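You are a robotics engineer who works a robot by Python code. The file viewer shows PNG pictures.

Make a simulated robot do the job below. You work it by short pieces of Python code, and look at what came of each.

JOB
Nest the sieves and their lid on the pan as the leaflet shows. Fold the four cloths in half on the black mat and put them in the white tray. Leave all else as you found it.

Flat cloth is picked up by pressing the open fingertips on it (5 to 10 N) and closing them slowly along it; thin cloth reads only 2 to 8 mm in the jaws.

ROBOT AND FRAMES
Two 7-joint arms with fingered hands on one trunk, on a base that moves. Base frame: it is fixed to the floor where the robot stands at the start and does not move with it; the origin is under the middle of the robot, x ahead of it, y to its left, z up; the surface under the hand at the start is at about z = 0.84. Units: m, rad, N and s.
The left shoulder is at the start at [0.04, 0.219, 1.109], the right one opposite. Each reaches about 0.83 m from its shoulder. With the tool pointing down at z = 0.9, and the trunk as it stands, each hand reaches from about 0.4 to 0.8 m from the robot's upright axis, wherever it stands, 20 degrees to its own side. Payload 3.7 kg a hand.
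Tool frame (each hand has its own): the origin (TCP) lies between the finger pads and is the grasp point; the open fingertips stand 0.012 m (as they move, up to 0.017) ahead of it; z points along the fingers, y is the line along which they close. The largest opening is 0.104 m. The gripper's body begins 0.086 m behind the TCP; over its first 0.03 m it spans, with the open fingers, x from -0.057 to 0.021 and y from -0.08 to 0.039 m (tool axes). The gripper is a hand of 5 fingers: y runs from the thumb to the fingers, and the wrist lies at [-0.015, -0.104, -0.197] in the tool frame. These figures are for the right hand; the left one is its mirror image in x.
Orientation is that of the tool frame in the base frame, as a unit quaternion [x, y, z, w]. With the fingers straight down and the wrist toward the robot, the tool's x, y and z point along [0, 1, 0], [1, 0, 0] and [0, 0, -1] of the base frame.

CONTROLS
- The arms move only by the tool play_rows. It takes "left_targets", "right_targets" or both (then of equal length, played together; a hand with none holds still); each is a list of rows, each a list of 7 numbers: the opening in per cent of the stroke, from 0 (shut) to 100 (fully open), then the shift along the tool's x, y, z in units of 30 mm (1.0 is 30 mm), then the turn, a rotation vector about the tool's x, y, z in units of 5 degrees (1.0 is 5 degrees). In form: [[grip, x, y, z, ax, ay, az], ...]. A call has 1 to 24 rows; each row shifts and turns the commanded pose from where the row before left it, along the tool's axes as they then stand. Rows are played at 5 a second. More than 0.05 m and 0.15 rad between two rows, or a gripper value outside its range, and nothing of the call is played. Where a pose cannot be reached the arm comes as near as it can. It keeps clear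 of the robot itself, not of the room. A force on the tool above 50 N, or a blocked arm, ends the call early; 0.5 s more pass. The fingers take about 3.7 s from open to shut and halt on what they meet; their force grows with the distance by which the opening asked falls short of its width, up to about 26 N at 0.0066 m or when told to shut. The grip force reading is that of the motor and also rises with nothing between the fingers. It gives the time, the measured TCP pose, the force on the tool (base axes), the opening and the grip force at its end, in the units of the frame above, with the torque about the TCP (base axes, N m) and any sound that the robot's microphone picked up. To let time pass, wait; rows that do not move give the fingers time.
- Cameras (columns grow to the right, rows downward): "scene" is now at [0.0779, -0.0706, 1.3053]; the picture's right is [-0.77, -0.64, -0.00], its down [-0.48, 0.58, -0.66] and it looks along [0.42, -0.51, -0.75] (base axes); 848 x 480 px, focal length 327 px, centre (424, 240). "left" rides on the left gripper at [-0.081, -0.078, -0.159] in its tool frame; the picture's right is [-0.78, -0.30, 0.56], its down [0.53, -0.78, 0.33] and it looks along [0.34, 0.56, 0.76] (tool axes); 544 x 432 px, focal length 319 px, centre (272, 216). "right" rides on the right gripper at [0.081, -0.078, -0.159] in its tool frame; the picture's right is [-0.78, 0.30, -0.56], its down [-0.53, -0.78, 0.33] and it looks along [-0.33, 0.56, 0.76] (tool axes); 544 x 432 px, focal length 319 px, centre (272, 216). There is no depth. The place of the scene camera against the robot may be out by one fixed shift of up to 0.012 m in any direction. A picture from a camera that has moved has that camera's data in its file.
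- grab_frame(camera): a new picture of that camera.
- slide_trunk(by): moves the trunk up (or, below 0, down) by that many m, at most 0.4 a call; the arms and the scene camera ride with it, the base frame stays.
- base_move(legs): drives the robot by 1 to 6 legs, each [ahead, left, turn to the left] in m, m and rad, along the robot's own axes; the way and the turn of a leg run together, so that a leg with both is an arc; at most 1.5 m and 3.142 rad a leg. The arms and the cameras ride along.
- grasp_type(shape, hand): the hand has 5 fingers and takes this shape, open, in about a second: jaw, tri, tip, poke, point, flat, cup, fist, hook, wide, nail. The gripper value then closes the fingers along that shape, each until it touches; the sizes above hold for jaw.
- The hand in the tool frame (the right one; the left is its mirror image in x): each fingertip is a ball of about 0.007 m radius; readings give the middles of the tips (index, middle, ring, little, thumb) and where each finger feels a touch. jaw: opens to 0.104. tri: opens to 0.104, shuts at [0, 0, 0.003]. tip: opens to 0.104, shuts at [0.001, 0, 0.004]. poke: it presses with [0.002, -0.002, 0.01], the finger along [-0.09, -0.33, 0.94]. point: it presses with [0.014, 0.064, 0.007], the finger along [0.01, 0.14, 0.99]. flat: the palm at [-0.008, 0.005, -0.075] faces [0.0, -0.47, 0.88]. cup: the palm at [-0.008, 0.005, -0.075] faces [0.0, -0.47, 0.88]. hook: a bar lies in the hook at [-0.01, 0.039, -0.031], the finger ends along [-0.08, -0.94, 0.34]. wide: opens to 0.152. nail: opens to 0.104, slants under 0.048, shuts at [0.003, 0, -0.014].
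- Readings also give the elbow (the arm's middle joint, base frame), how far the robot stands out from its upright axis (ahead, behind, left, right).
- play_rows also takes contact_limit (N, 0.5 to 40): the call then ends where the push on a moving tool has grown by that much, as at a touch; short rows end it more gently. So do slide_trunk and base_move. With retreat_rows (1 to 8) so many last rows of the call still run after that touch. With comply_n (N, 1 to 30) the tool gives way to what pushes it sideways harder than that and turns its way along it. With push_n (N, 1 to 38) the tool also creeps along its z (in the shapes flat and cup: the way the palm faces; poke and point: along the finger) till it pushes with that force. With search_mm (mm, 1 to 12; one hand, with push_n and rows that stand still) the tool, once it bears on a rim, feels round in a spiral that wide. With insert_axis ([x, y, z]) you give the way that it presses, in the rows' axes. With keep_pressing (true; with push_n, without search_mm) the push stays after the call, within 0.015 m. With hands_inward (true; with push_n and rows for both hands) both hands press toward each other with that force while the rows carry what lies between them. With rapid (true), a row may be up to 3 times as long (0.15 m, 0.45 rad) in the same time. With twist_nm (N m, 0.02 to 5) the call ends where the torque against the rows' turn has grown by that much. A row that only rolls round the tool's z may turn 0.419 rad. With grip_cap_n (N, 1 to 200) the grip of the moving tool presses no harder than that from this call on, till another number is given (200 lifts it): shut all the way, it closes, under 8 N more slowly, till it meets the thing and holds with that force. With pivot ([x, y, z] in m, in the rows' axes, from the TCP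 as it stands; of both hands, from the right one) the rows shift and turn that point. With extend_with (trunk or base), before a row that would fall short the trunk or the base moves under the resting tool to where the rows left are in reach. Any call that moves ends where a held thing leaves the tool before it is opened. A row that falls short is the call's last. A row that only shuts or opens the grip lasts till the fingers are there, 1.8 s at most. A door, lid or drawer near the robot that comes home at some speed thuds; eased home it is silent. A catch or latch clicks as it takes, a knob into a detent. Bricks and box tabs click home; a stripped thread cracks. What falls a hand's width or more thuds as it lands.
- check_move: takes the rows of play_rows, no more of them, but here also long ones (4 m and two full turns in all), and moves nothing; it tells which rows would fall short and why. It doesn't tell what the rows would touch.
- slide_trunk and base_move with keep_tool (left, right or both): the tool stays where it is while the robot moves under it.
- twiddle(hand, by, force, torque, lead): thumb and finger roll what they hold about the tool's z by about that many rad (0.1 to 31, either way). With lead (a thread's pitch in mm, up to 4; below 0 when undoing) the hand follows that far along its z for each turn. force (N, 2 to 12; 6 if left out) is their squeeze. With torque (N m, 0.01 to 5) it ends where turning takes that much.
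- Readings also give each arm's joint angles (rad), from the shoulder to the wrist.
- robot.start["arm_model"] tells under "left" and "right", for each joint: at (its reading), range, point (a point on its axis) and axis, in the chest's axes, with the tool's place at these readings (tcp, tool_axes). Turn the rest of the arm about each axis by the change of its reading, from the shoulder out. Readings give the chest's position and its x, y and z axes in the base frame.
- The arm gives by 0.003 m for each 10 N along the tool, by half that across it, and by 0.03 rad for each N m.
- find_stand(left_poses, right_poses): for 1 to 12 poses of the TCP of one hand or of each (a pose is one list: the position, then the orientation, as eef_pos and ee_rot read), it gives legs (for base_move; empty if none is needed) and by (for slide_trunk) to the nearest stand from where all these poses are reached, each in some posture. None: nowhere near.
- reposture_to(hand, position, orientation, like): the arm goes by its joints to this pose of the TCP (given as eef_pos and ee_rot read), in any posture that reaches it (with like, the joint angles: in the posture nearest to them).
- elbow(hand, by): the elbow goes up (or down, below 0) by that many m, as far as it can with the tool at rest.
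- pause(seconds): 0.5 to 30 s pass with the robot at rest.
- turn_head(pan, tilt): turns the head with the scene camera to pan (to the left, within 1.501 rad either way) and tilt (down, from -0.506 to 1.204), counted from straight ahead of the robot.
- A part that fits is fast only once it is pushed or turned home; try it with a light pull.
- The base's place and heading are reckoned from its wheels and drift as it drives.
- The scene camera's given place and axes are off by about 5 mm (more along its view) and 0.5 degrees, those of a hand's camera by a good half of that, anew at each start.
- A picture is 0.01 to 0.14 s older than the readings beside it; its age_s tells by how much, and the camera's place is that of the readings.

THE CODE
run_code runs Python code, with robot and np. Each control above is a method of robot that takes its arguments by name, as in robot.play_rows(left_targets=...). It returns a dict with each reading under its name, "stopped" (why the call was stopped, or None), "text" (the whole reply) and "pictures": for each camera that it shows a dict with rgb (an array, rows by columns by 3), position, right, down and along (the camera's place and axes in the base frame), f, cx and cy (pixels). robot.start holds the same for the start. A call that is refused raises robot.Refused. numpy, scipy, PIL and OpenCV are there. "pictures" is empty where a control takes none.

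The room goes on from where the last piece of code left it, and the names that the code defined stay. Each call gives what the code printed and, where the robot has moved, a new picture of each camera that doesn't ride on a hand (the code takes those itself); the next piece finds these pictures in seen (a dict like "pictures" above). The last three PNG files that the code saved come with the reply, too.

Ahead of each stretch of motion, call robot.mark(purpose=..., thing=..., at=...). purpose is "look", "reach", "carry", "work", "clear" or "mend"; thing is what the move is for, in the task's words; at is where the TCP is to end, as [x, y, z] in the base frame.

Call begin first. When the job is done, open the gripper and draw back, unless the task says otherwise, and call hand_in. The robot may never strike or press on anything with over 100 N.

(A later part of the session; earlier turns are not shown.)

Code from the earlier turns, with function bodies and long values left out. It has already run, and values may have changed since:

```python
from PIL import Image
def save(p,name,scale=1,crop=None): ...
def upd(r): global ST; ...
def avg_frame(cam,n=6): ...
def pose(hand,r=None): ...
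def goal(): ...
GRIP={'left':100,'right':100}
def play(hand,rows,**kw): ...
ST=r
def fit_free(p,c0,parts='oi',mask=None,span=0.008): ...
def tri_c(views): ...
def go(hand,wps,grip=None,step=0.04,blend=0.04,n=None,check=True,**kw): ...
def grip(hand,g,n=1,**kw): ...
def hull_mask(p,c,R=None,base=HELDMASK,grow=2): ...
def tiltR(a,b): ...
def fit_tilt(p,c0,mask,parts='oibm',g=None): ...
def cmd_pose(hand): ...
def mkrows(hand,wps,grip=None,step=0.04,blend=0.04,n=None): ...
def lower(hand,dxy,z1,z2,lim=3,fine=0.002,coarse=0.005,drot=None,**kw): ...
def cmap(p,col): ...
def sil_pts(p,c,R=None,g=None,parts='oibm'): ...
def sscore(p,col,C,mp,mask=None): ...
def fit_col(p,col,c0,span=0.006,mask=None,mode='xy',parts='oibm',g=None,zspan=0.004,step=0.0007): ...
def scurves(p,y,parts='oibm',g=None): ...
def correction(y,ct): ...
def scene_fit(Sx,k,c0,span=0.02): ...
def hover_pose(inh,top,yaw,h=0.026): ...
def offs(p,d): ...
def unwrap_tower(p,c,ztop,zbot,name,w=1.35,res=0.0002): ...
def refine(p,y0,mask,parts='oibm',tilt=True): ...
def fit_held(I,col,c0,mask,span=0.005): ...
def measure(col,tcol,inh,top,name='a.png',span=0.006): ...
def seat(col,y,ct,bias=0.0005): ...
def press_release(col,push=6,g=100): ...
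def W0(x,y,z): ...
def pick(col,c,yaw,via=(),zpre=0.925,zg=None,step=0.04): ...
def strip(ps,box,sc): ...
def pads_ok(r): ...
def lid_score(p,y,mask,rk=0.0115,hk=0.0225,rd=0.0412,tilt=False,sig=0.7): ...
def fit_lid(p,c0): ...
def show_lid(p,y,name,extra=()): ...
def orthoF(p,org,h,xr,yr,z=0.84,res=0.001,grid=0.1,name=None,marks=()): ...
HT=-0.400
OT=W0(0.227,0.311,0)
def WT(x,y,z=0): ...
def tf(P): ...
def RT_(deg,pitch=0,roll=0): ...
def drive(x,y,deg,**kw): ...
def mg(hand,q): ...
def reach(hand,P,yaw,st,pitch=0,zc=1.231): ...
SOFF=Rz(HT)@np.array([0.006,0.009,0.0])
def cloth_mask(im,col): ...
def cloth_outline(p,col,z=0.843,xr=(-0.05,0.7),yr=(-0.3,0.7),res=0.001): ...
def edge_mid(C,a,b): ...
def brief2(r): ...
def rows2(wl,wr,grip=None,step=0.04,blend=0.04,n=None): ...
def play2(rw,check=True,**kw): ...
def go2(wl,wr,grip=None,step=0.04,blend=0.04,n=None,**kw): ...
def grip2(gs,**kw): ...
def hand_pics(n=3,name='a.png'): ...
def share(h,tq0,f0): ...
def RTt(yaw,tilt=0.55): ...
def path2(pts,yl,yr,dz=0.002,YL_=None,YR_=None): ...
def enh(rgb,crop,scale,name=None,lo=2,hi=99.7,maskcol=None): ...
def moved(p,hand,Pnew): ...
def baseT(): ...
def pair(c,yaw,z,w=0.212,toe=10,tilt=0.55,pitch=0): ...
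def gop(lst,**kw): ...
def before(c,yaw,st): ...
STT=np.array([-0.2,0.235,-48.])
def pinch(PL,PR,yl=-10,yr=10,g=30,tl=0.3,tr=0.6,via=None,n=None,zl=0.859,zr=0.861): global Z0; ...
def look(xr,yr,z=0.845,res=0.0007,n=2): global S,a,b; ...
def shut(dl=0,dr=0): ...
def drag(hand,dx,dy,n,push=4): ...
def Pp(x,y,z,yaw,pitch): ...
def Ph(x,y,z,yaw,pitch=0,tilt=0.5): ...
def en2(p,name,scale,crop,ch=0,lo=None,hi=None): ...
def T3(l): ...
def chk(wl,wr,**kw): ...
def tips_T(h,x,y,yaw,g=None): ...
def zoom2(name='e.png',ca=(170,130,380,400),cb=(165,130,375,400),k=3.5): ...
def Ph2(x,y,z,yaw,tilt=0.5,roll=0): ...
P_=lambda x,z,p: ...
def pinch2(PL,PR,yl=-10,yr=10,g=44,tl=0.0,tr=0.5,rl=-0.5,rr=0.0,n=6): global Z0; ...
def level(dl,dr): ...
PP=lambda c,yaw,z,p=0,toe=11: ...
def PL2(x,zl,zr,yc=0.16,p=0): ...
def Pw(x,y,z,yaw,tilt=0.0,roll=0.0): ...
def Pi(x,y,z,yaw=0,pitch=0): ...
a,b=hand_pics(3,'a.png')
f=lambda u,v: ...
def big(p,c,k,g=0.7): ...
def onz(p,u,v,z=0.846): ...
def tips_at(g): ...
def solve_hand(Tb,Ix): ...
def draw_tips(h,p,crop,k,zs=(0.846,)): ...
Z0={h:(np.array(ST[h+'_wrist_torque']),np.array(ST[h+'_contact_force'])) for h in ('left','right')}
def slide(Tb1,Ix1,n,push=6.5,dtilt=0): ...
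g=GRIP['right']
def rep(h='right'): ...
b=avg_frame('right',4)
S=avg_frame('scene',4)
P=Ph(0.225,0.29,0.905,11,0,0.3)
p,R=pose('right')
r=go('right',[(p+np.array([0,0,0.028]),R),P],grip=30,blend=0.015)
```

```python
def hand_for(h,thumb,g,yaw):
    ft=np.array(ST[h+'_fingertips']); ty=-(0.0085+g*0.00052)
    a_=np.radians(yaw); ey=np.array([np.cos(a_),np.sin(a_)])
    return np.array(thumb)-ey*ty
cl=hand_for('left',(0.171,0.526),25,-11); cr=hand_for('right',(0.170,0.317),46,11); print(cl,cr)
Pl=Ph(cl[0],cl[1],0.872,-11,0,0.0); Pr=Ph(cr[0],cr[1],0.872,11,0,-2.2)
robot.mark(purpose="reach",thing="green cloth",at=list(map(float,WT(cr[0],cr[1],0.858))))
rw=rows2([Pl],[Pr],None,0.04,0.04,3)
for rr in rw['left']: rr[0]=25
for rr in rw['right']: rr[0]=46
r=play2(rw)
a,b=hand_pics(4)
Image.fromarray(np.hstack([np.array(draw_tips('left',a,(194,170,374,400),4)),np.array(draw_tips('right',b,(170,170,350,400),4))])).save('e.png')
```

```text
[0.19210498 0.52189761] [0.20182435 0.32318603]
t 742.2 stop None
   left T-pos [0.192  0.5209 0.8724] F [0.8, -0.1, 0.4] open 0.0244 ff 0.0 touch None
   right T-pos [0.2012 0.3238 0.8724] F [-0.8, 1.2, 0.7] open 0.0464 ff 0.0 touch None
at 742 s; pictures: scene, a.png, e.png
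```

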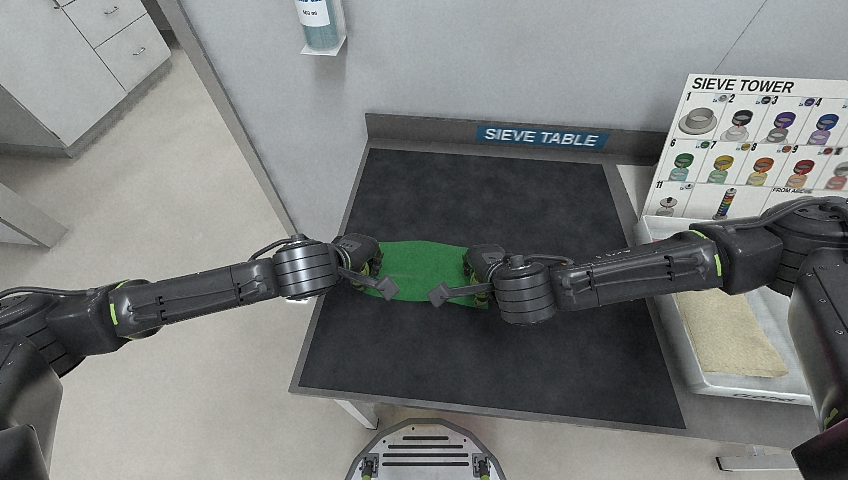

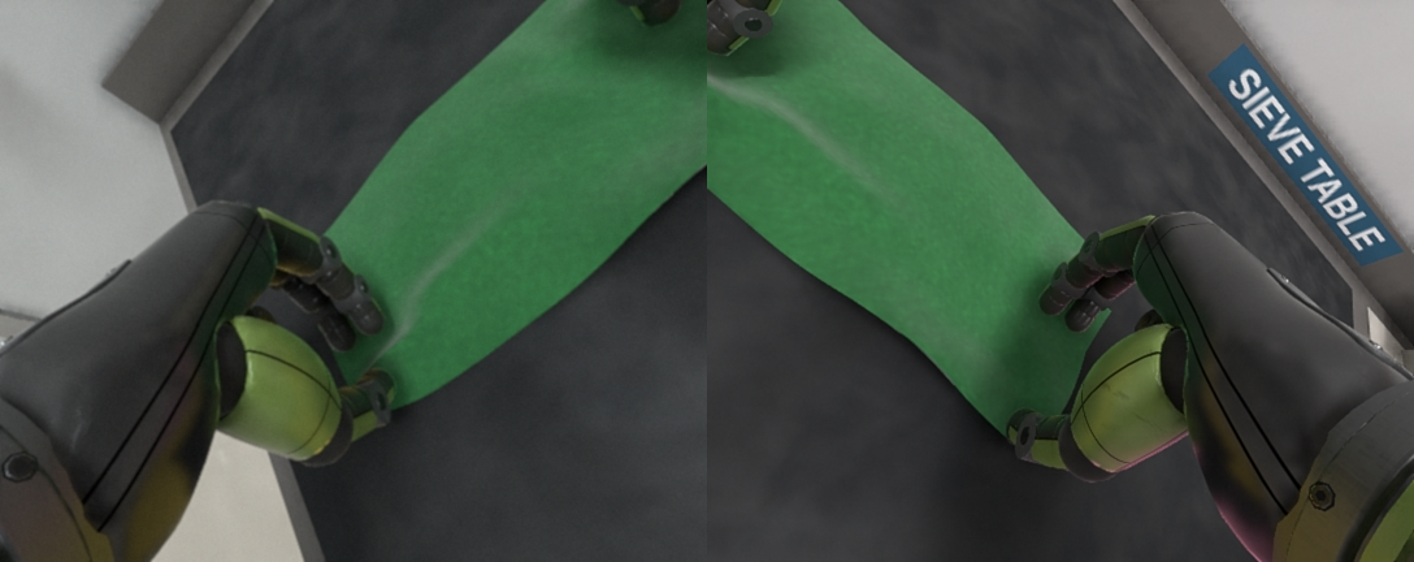

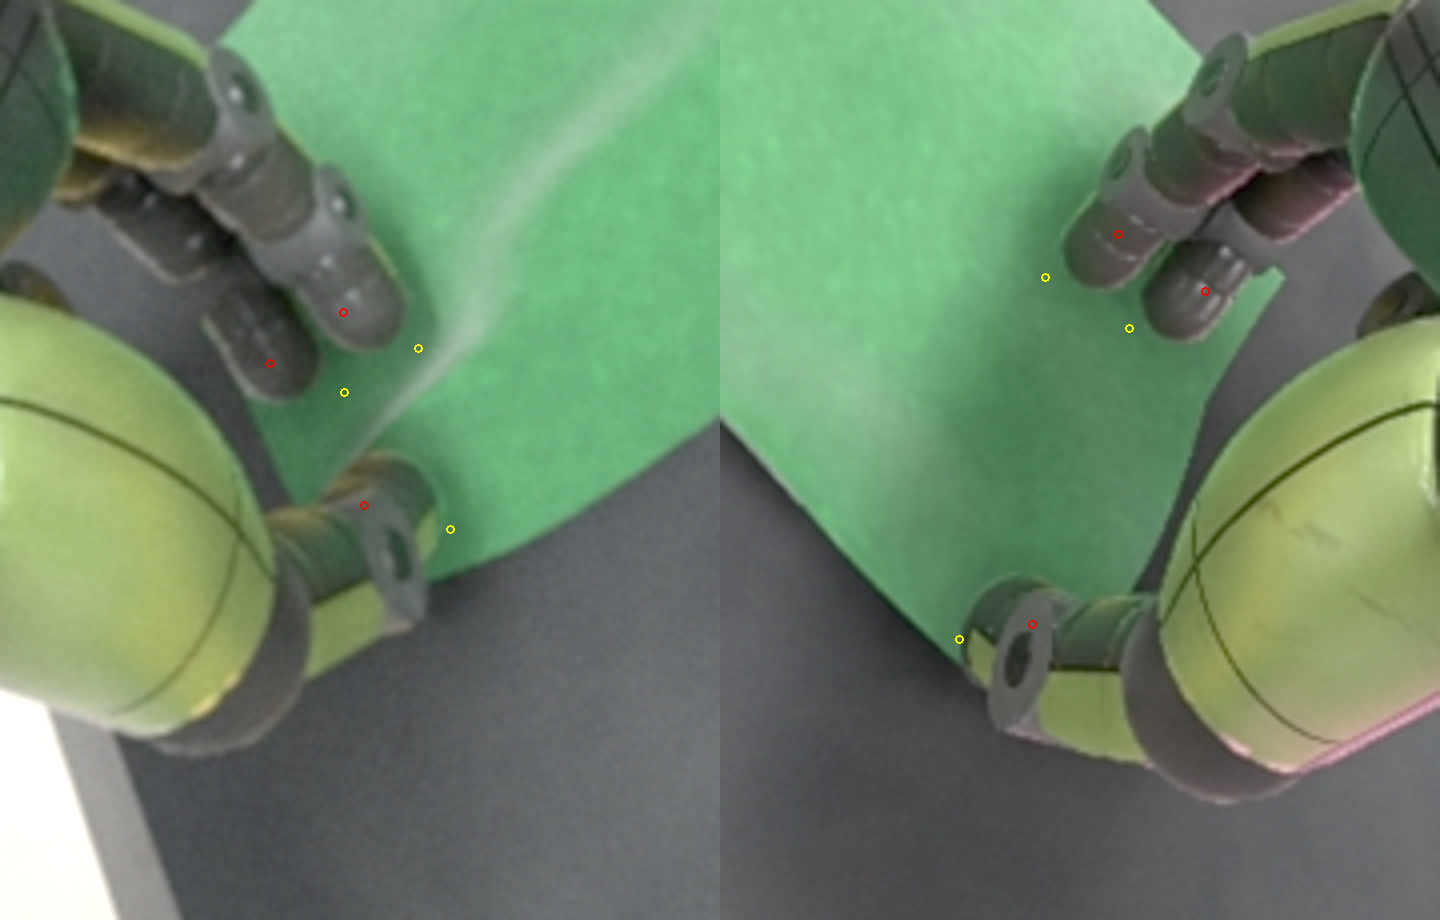

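```python
Z0={h:(np.array(ST[h+'_wrist_torque']),np.array(ST[h+'_contact_force'])) for h in ('left','right')}
Pl=Ph(cl[0]-0.002,cl[1],0.858,-11,0,0.0); Pr=Ph(cr[0]+0.002,cr[1],0.861,11,0,-2.2)
rw=rows2([Pl],[Pr],None,0.04,0.04,1)
rw['left'][0][0]=25; rw['right'][0][0]=46
r=play2(rw,check=False)
r=play2(dict(left=[[25,0,0,0,0,0,0]]*3,right=[[46,0,0,0,0,0,0]]*3),check=False,push_n=4.5)
rep('left'); rep('right')
a,b=hand_pics(4)
Image.fromarray(np.hstack([big(a,(194,170,374,400),4),big(b,(170,170,350,400),4)])).save('e.png')
```

```text
t 742.8 stop None
   left T-pos [0.1902 0.5211 0.8583] F [1.0, 0.2, 0.6] open 0.0249 ff 0.0 touch None
   right T-pos [0.2034 0.3235 0.8612] F [-1.0, 1.4, 0.7] open 0.0464 ff 0.1 touch None
t 743.9 stop None
   left T-pos [0.191  0.5216 0.8555] F [1.1, 0.6, 3.4] open 0.0258 ff 0.0 touch None
   right T-pos [0.2034 0.3235 0.8577] F [-1.4, 1.5, 3.8] open 0.0467 ff 0.1 touch None
None [0.191  0.5216 0.8555] (np.float64(3.0), array([-0.0184,  0.019 ])) 0.0258 0.0 [array([0.2089, 0.5088, 0.8519]), array([0.2116, 0.5261, 0.8514]), array([0.17  , 0.5258, 0.8525])]
None [0.2034 0.3235 0.8577] (np.float64(3.1), array([-0.0117, -0.0353])) 0.0467 0.1 [array([0.2318, 0.3385, 0.8545]), array([0.236 , 0.3199, 0.8541]), array([0.172 , 0.3182, 0.8531])]
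at 744 s; pictures: scene, a.png, e.png
```

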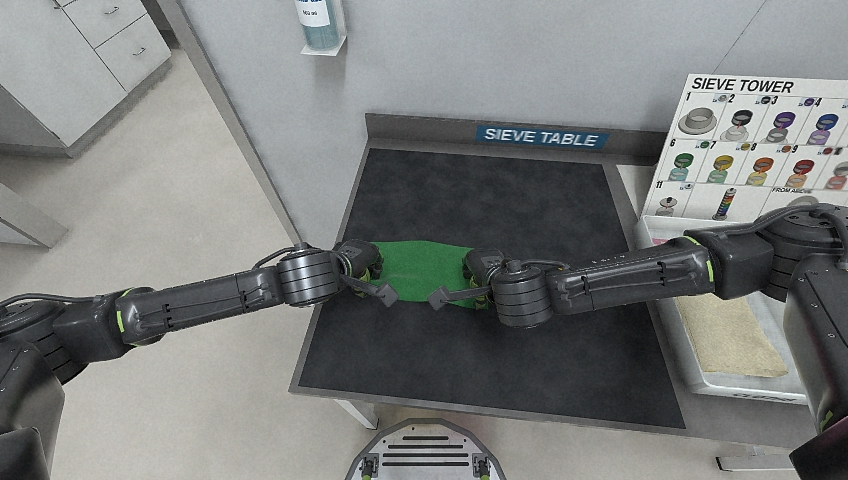

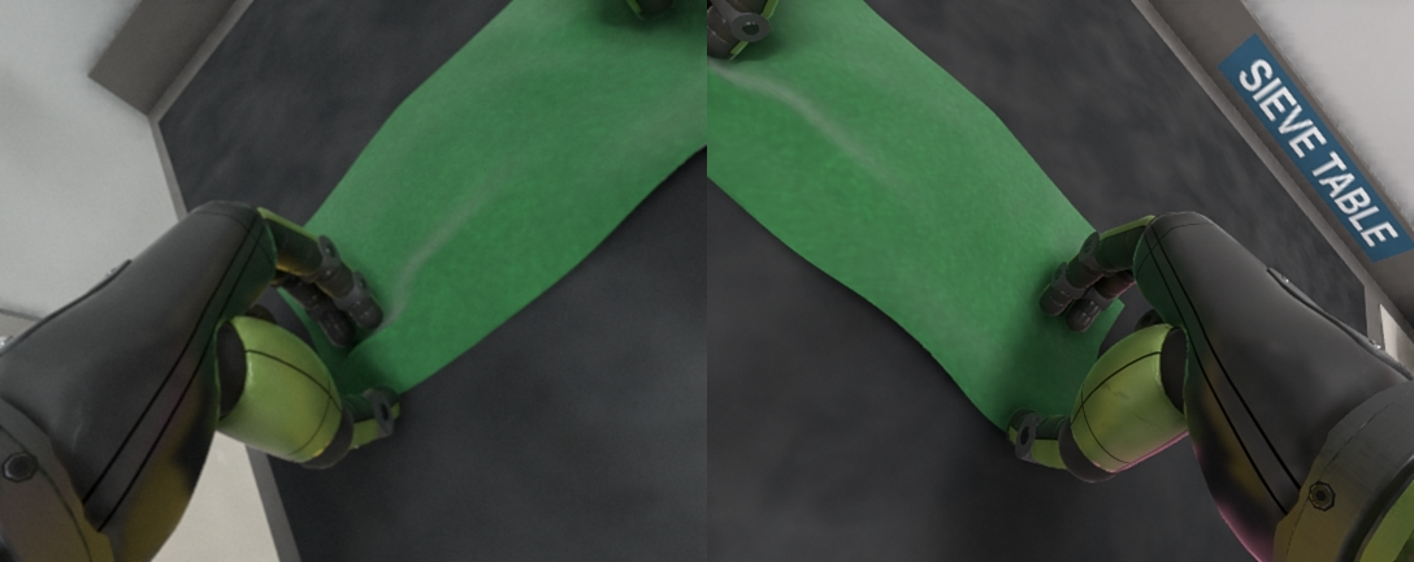

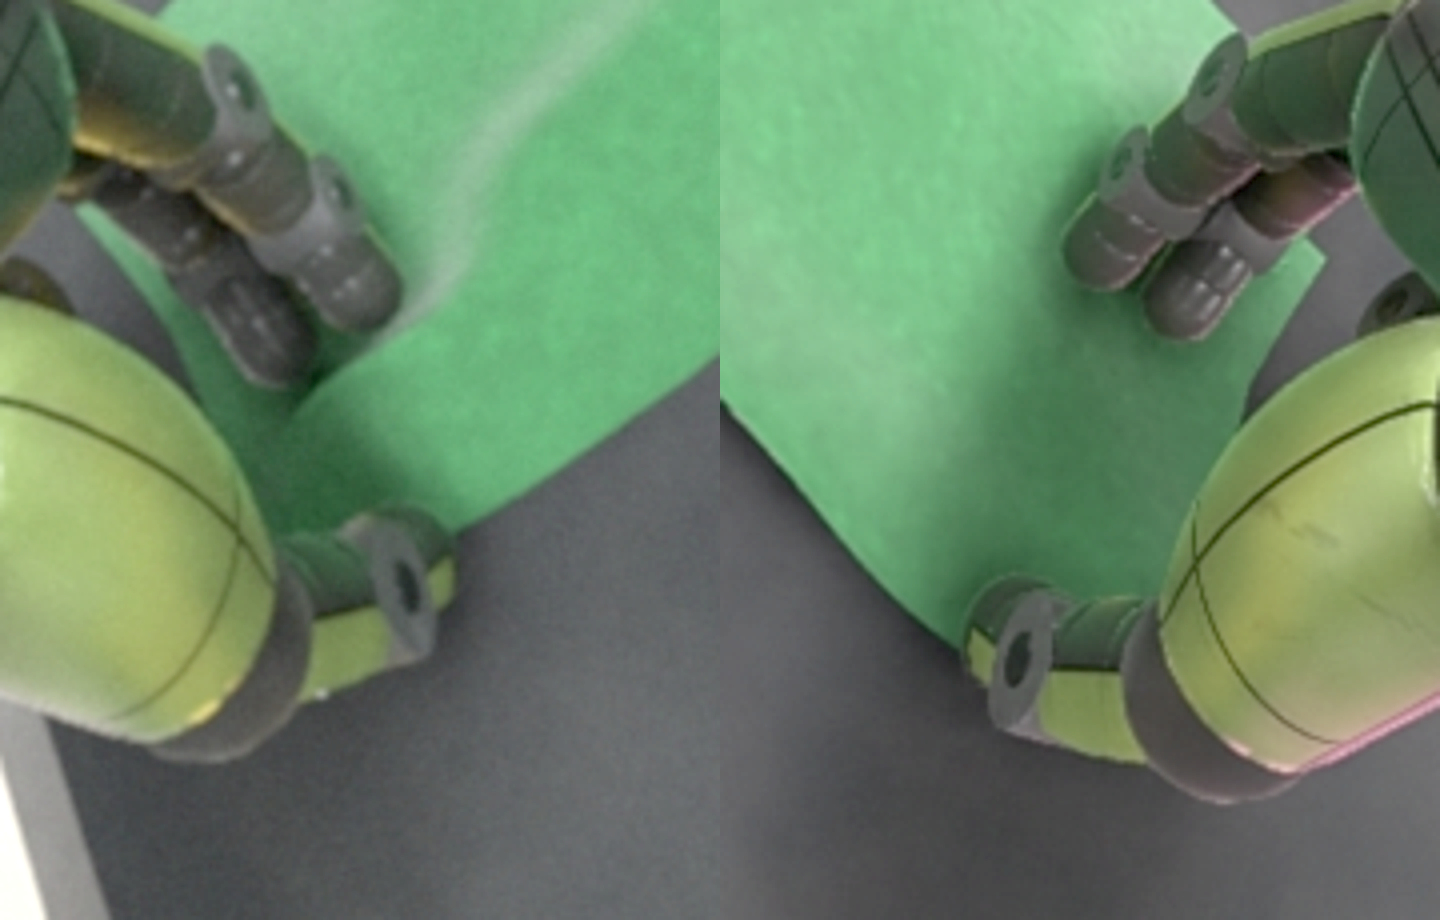

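```python
o0=np.hstack([orthoF(p,OT,HT,(0.14,0.34),(0.28,0.57),z=0.846,res=0.0005,grid=0.025) for p in (a,b)])
robot.mark(purpose="work",thing="green cloth",at=list(map(float,WT(0.193,0.3215,0.858))))
rr=[[g,0,-0.0026/0.03,0,-0.2/5,0,0] for g in (41,36,31,26)]+[[26,0,0,0,0,0,0]]
r=play2(dict(left=[[25,0,0,0,0,0,0]]*5,right=rr),check=False,push_n=4.5)
rep('left'); rep('right')
a,b=hand_pics(4)
Image.fromarray(np.hstack([big(a,(194,170,374,400),4),big(b,(170,170,350,400),4)])).save('e.png')
Image.fromarray(np.vstack([o0,np.hstack([orthoF(p,OT,HT,(0.14,0.34),(0.28,0.57),z=0.846,res=0.0005,grid=0.025) for p in (a,b)])])).save('o.png')
```

```text
t 745.4 stop None
   left T-pos [0.1913 0.5213 0.8558] F [0.6, 0.5, 4.4] open 0.0249 ff 0.0 touch None
   right T-pos [0.1935 0.3218 0.8548] F [-0.8, 1.0, 2.8] open 0.0142 ff 4.5 touch None
None [0.1913 0.5213 0.8558] (np.float64(4.0), array([-0.0085,  0.0215])) 0.0249 0.0 [array([0.2091, 0.5084, 0.8523]), array([0.2118, 0.5257, 0.8517]), array([0.1703, 0.5255, 0.8528])]
None [0.1935 0.3218 0.8548] (np.float64(2.1), array([0.0069, 0.0272])) 0.0142 4.5 [array([0.2017, 0.3318, 0.8531]), array([0.2057, 0.3144, 0.8542]), array([0.1902, 0.3221, 0.8565])]
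at 745 s; pictures: scene, a.png, e.png, o.png
```

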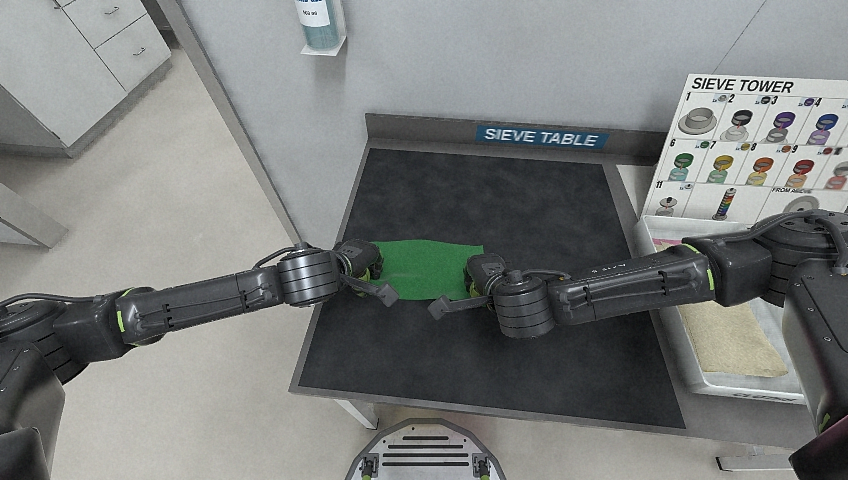

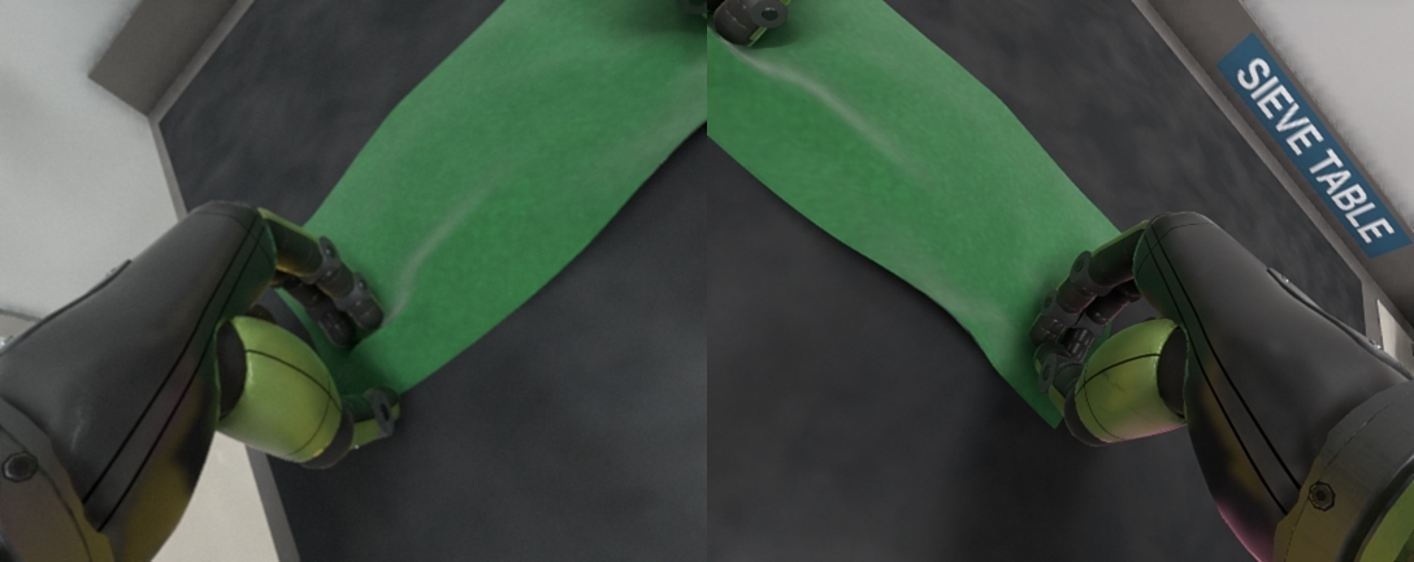

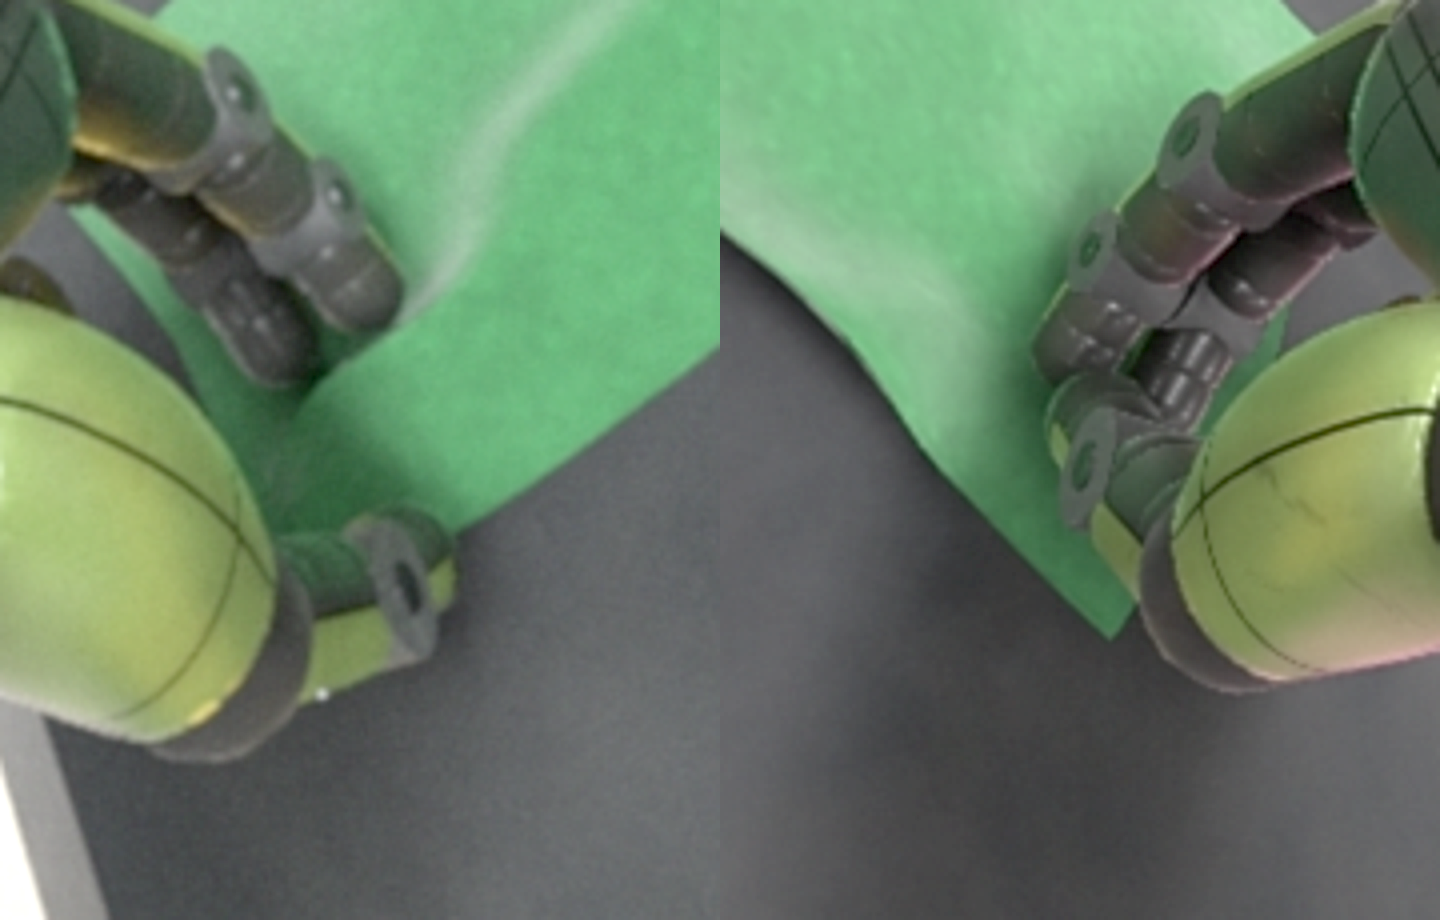

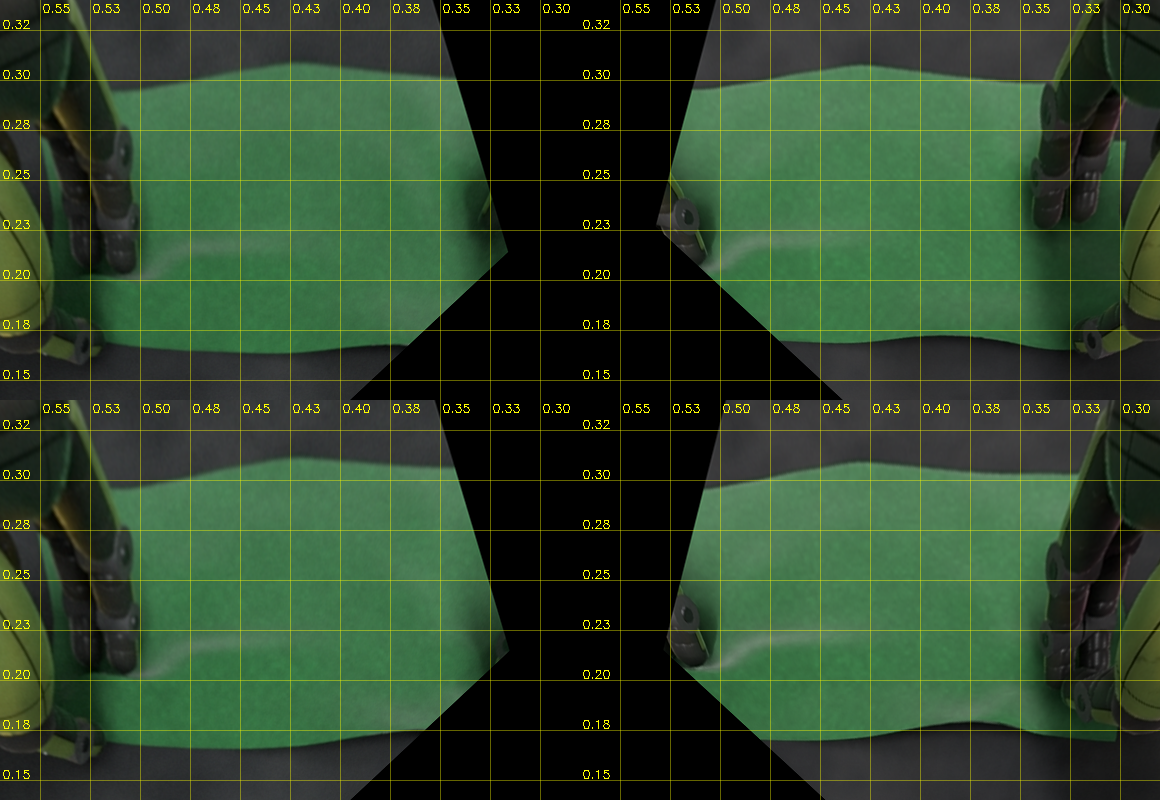

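```python
robot.mark(purpose="reach",thing="green cloth",at=list(map(float,WT(0.195,0.3215,0.857))))
r=upd(robot.play_rows(right_targets=[[26,0,0,-0.011/0.03,0,0,0]]))
r=go('right',[Ph(0.195,0.3215,0.863,11,0,0.3)],grip=27,n=2)
r=play2(dict(left=[[25,0,0,0,-1.0/5,0,0]]+[[25,0,0,0,0,0,0]]*3,right=[[27,0,0,0,0,0,0]]*4),check=False,push_n=7.5)
rep('left'); rep('right')
a,b=hand_pics(4)
Image.fromarray(np.hstack([big(a,(194,170,374,400),4),big(b,(170,170,350,400),4)])).save('e.png')
```

```text
t 747.5 stop None | pos [0.4223, 0.157, 0.8628] F [-0.9, 1.6, 0.8] T [-0.24, -0.05, -0.11] open 0.0273 ff 0.0
t 748.8 stop None
   left T-pos [0.1914 0.5209 0.8557] F [0.7, 1.3, 7.2] open 0.0258 ff 0.1 touch [None, None, None, None, [-0.0039, -0.0239, 0.0122]]
   right T-pos [0.1951 0.322  0.8572] F [-1.9, 0.9, 9.8] open 0.0278 ff 0.0 touch None
None [0.1914 0.5209 0.8557] (np.float64(6.8), array([-0.0145, -0.0204])) 0.0258 0.1 [array([0.2101, 0.5081, 0.8524]), array([0.2128, 0.5264, 0.8524]), array([0.1705, 0.5251, 0.8524])]
None [0.1951 0.322  0.8572] (np.float64(9.1), array([-0.0033, -0.0013])) 0.0278 0.0 [array([0.213 , 0.3345, 0.8533]), array([0.2154, 0.3176, 0.8538]), array([0.173 , 0.3173, 0.8542])]
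at 749 s; pictures: scene, a.png, e.png
```

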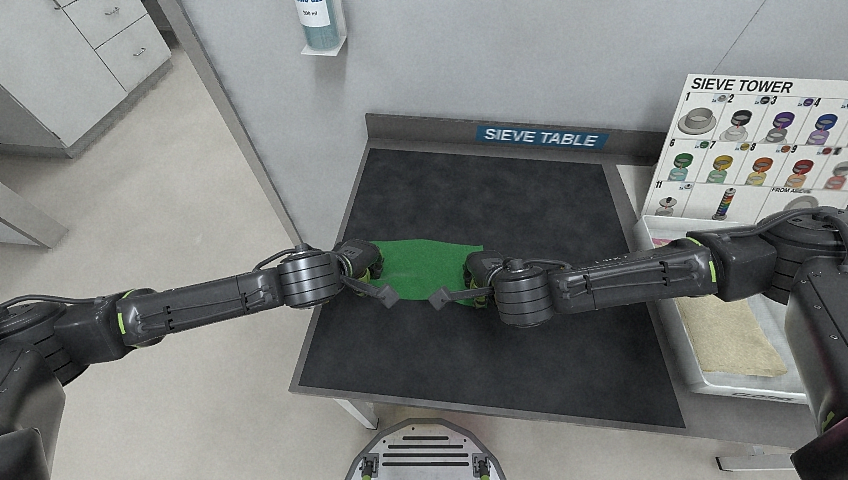

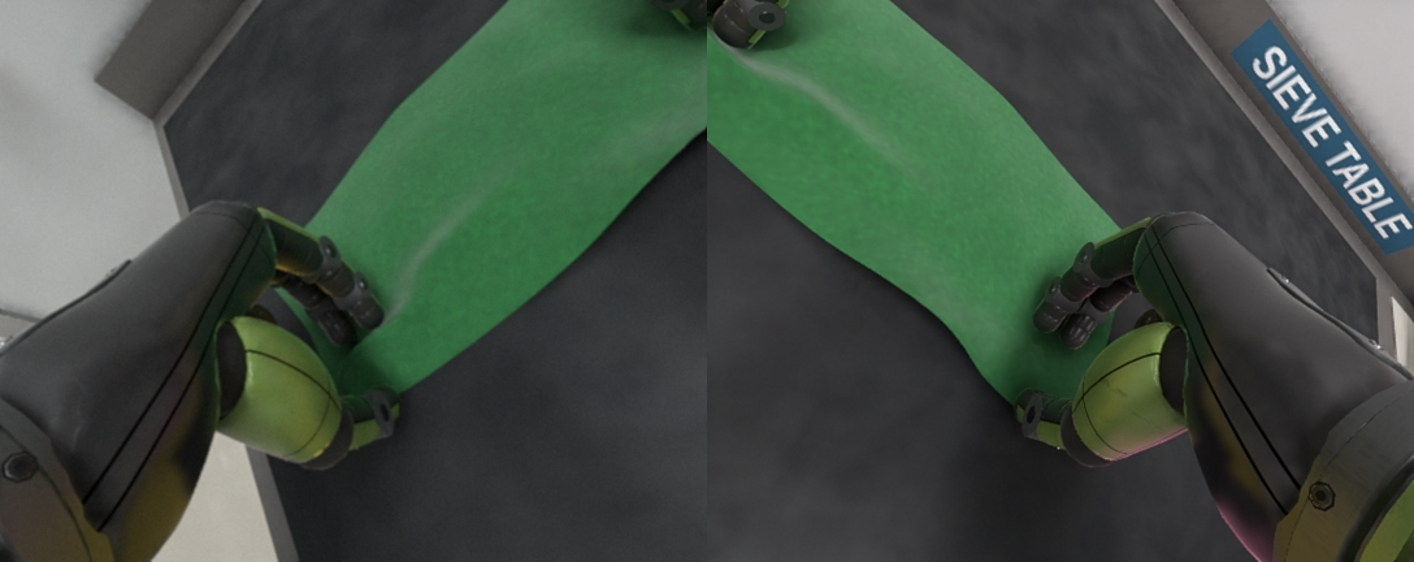

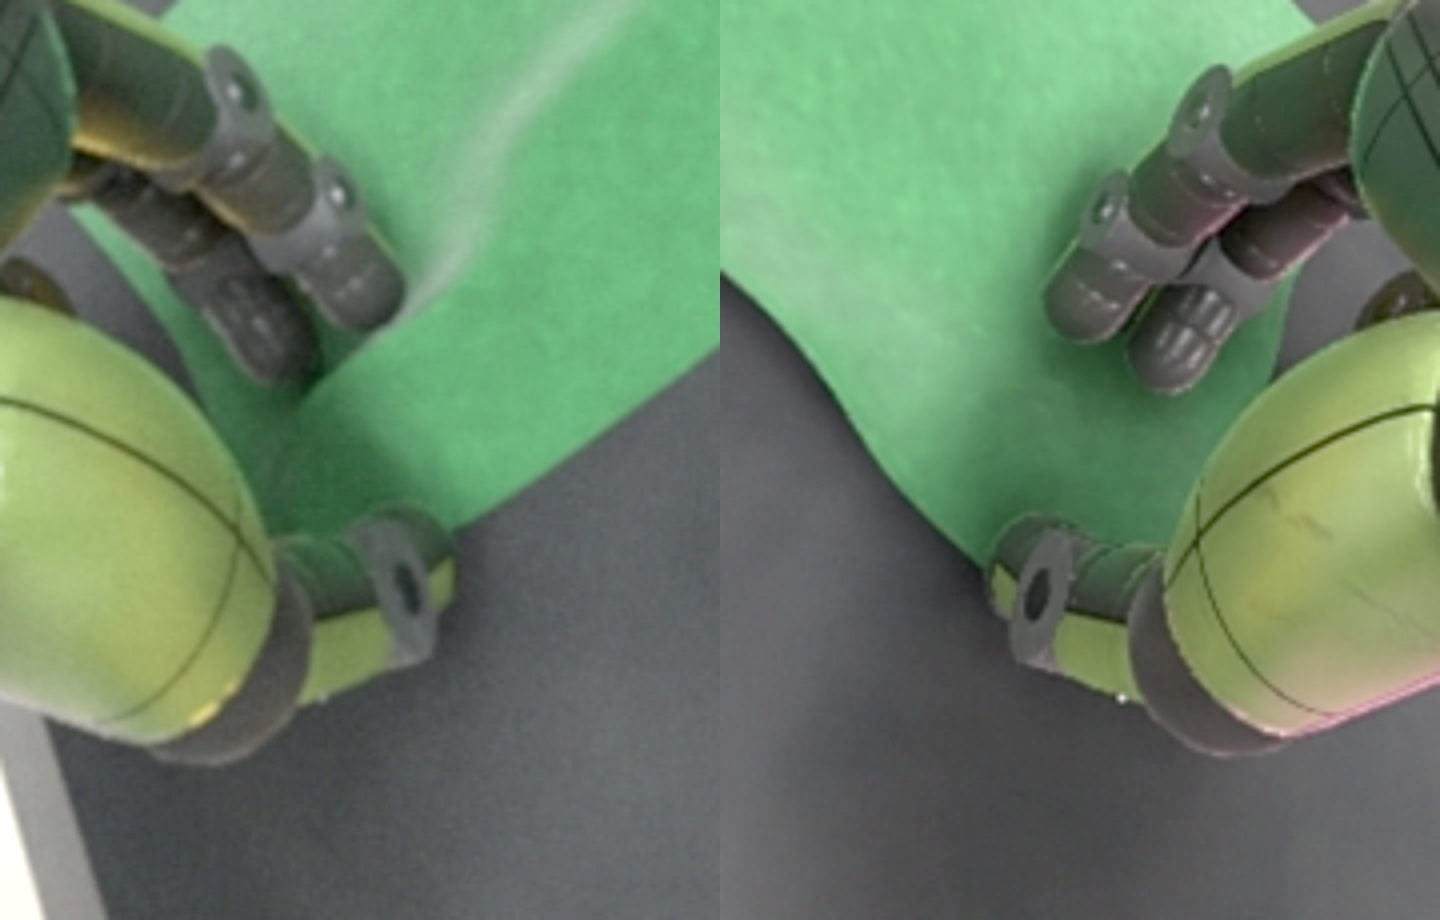

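```python
robot.mark(purpose="reach",thing="green cloth",at=list(map(float,pose('right')[0])))
r=shut(0.7,0.1)
look((0.12,0.36),(0.26,0.60),z=0.846,res=0.0006,n=4)
Image.fromarray(np.hstack([big(a,(194,170,374,400),4),big(b,(170,170,350,400),4)])).save('e.png')
```

```text
t 751.3 stop None
   left T-pos [0.1919 0.5206 0.8562] F [0.6, -0.6, 6.5] open 0.0 ff 25.9 touch None
   right T-pos [0.195  0.3229 0.8572] F [-2.1, 1.9, 8.5] open 0.0 ff 25.6 touch None
[array([-0.0006,  0.0031, -0.0083]), array([ 0.    ,  0.0039, -0.0085])]
at 751 s; pictures: scene, a.png, o.png, e.png
```

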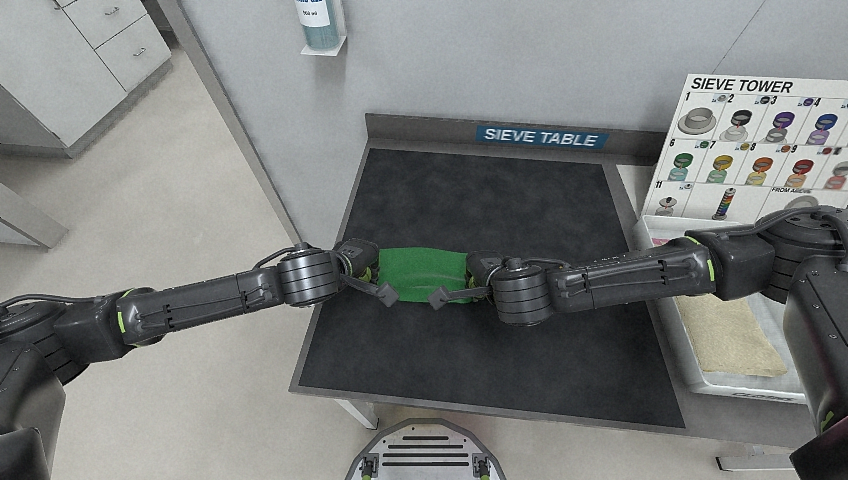

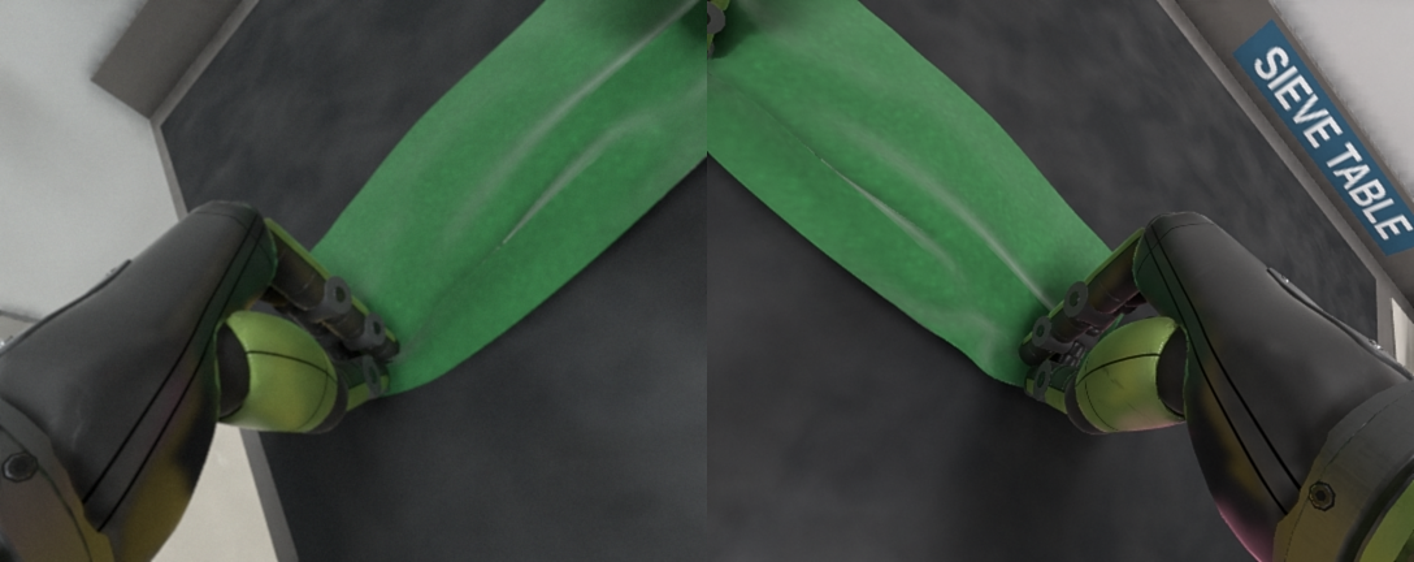

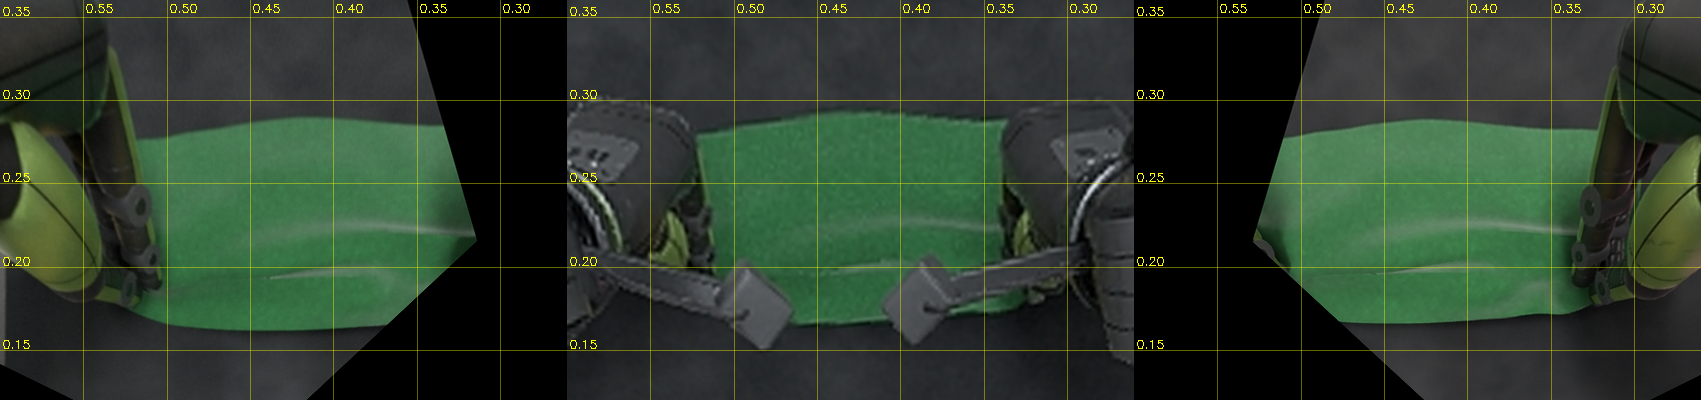

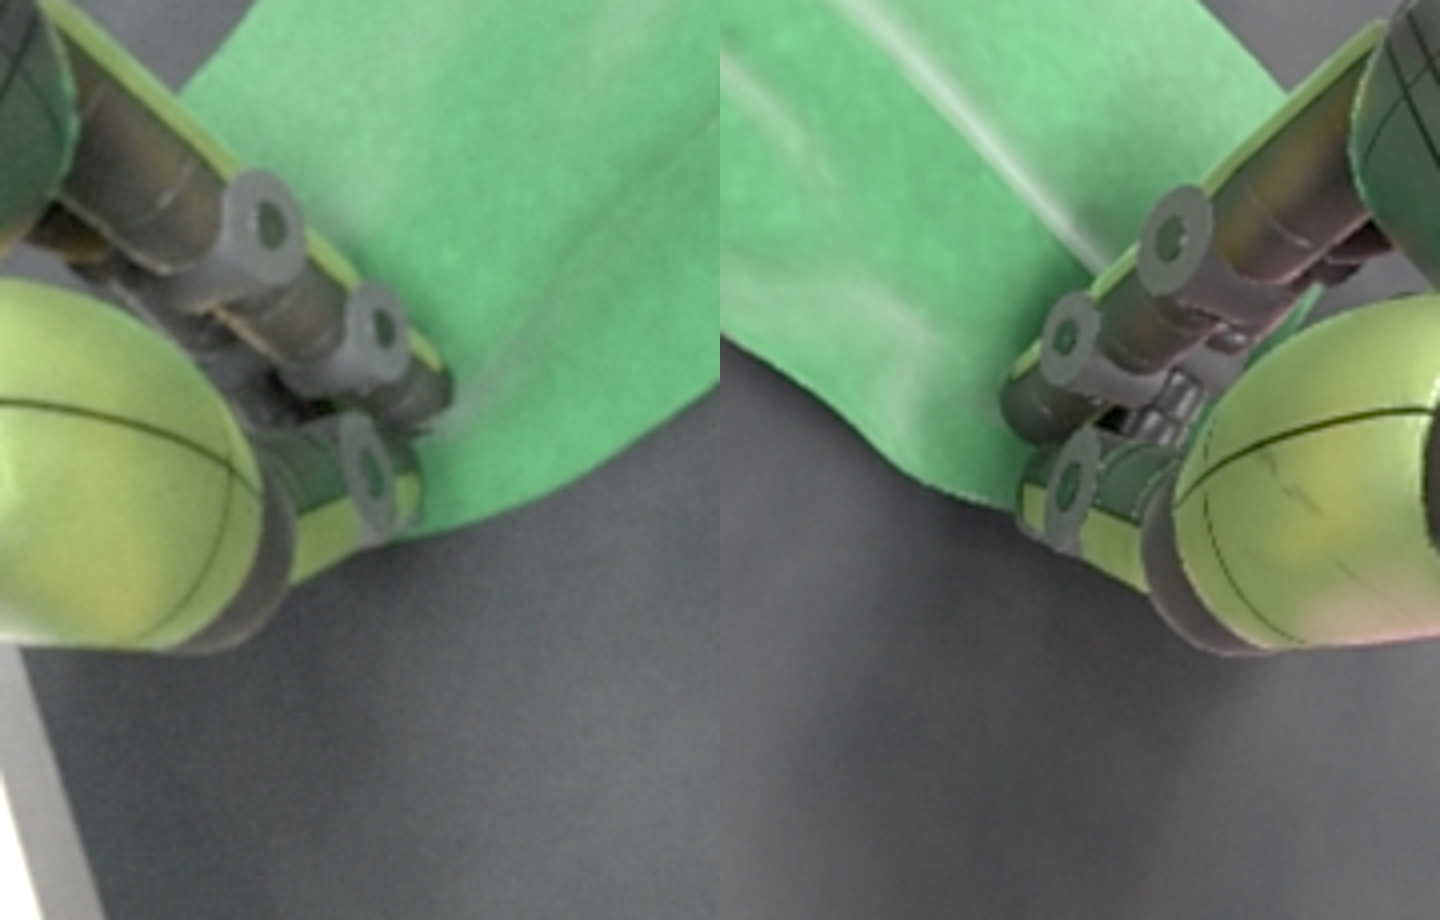

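```python
W=0.198
c0=np.array([0.1935,0.4218]); xc=0.215
cc,yawc=before((xc,0.018),-90,STT); print(cc,yawc)
robot.mark(purpose="carry",thing="green cloth",at=list(map(float,WT(xc-W/2,-0.168,0.884))))
r=gop([PP(c0+[0.01,0],0,0.93),PP(c0+[0.01,0],0,1.0)],blend=0.02)
a,b=hand_pics(4); S=avg_frame('scene',4)
Image.fromarray(np.hstack([big(a,(200,100,544,432),2.4),big(b,(0,100,344,432),2.4)])).save('e.png')
save(S,'s.png',5,(300,190,560,350))
```

```text
[0.21125292 0.57866709] -35.812055812587104
t 752.9 stop None
   left T-pos [0.2035 0.5214 0.9998] F [0.8, -0.1, 0.3] open 0.0 ff 26.1 touch None
   right T-pos [0.2036 0.3231 1.0021] F [-0.9, 1.5, 0.5] open 0.0 ff 25.9 touch None
at 754 s; pictures: scene, a.png, e.png, s.png
```

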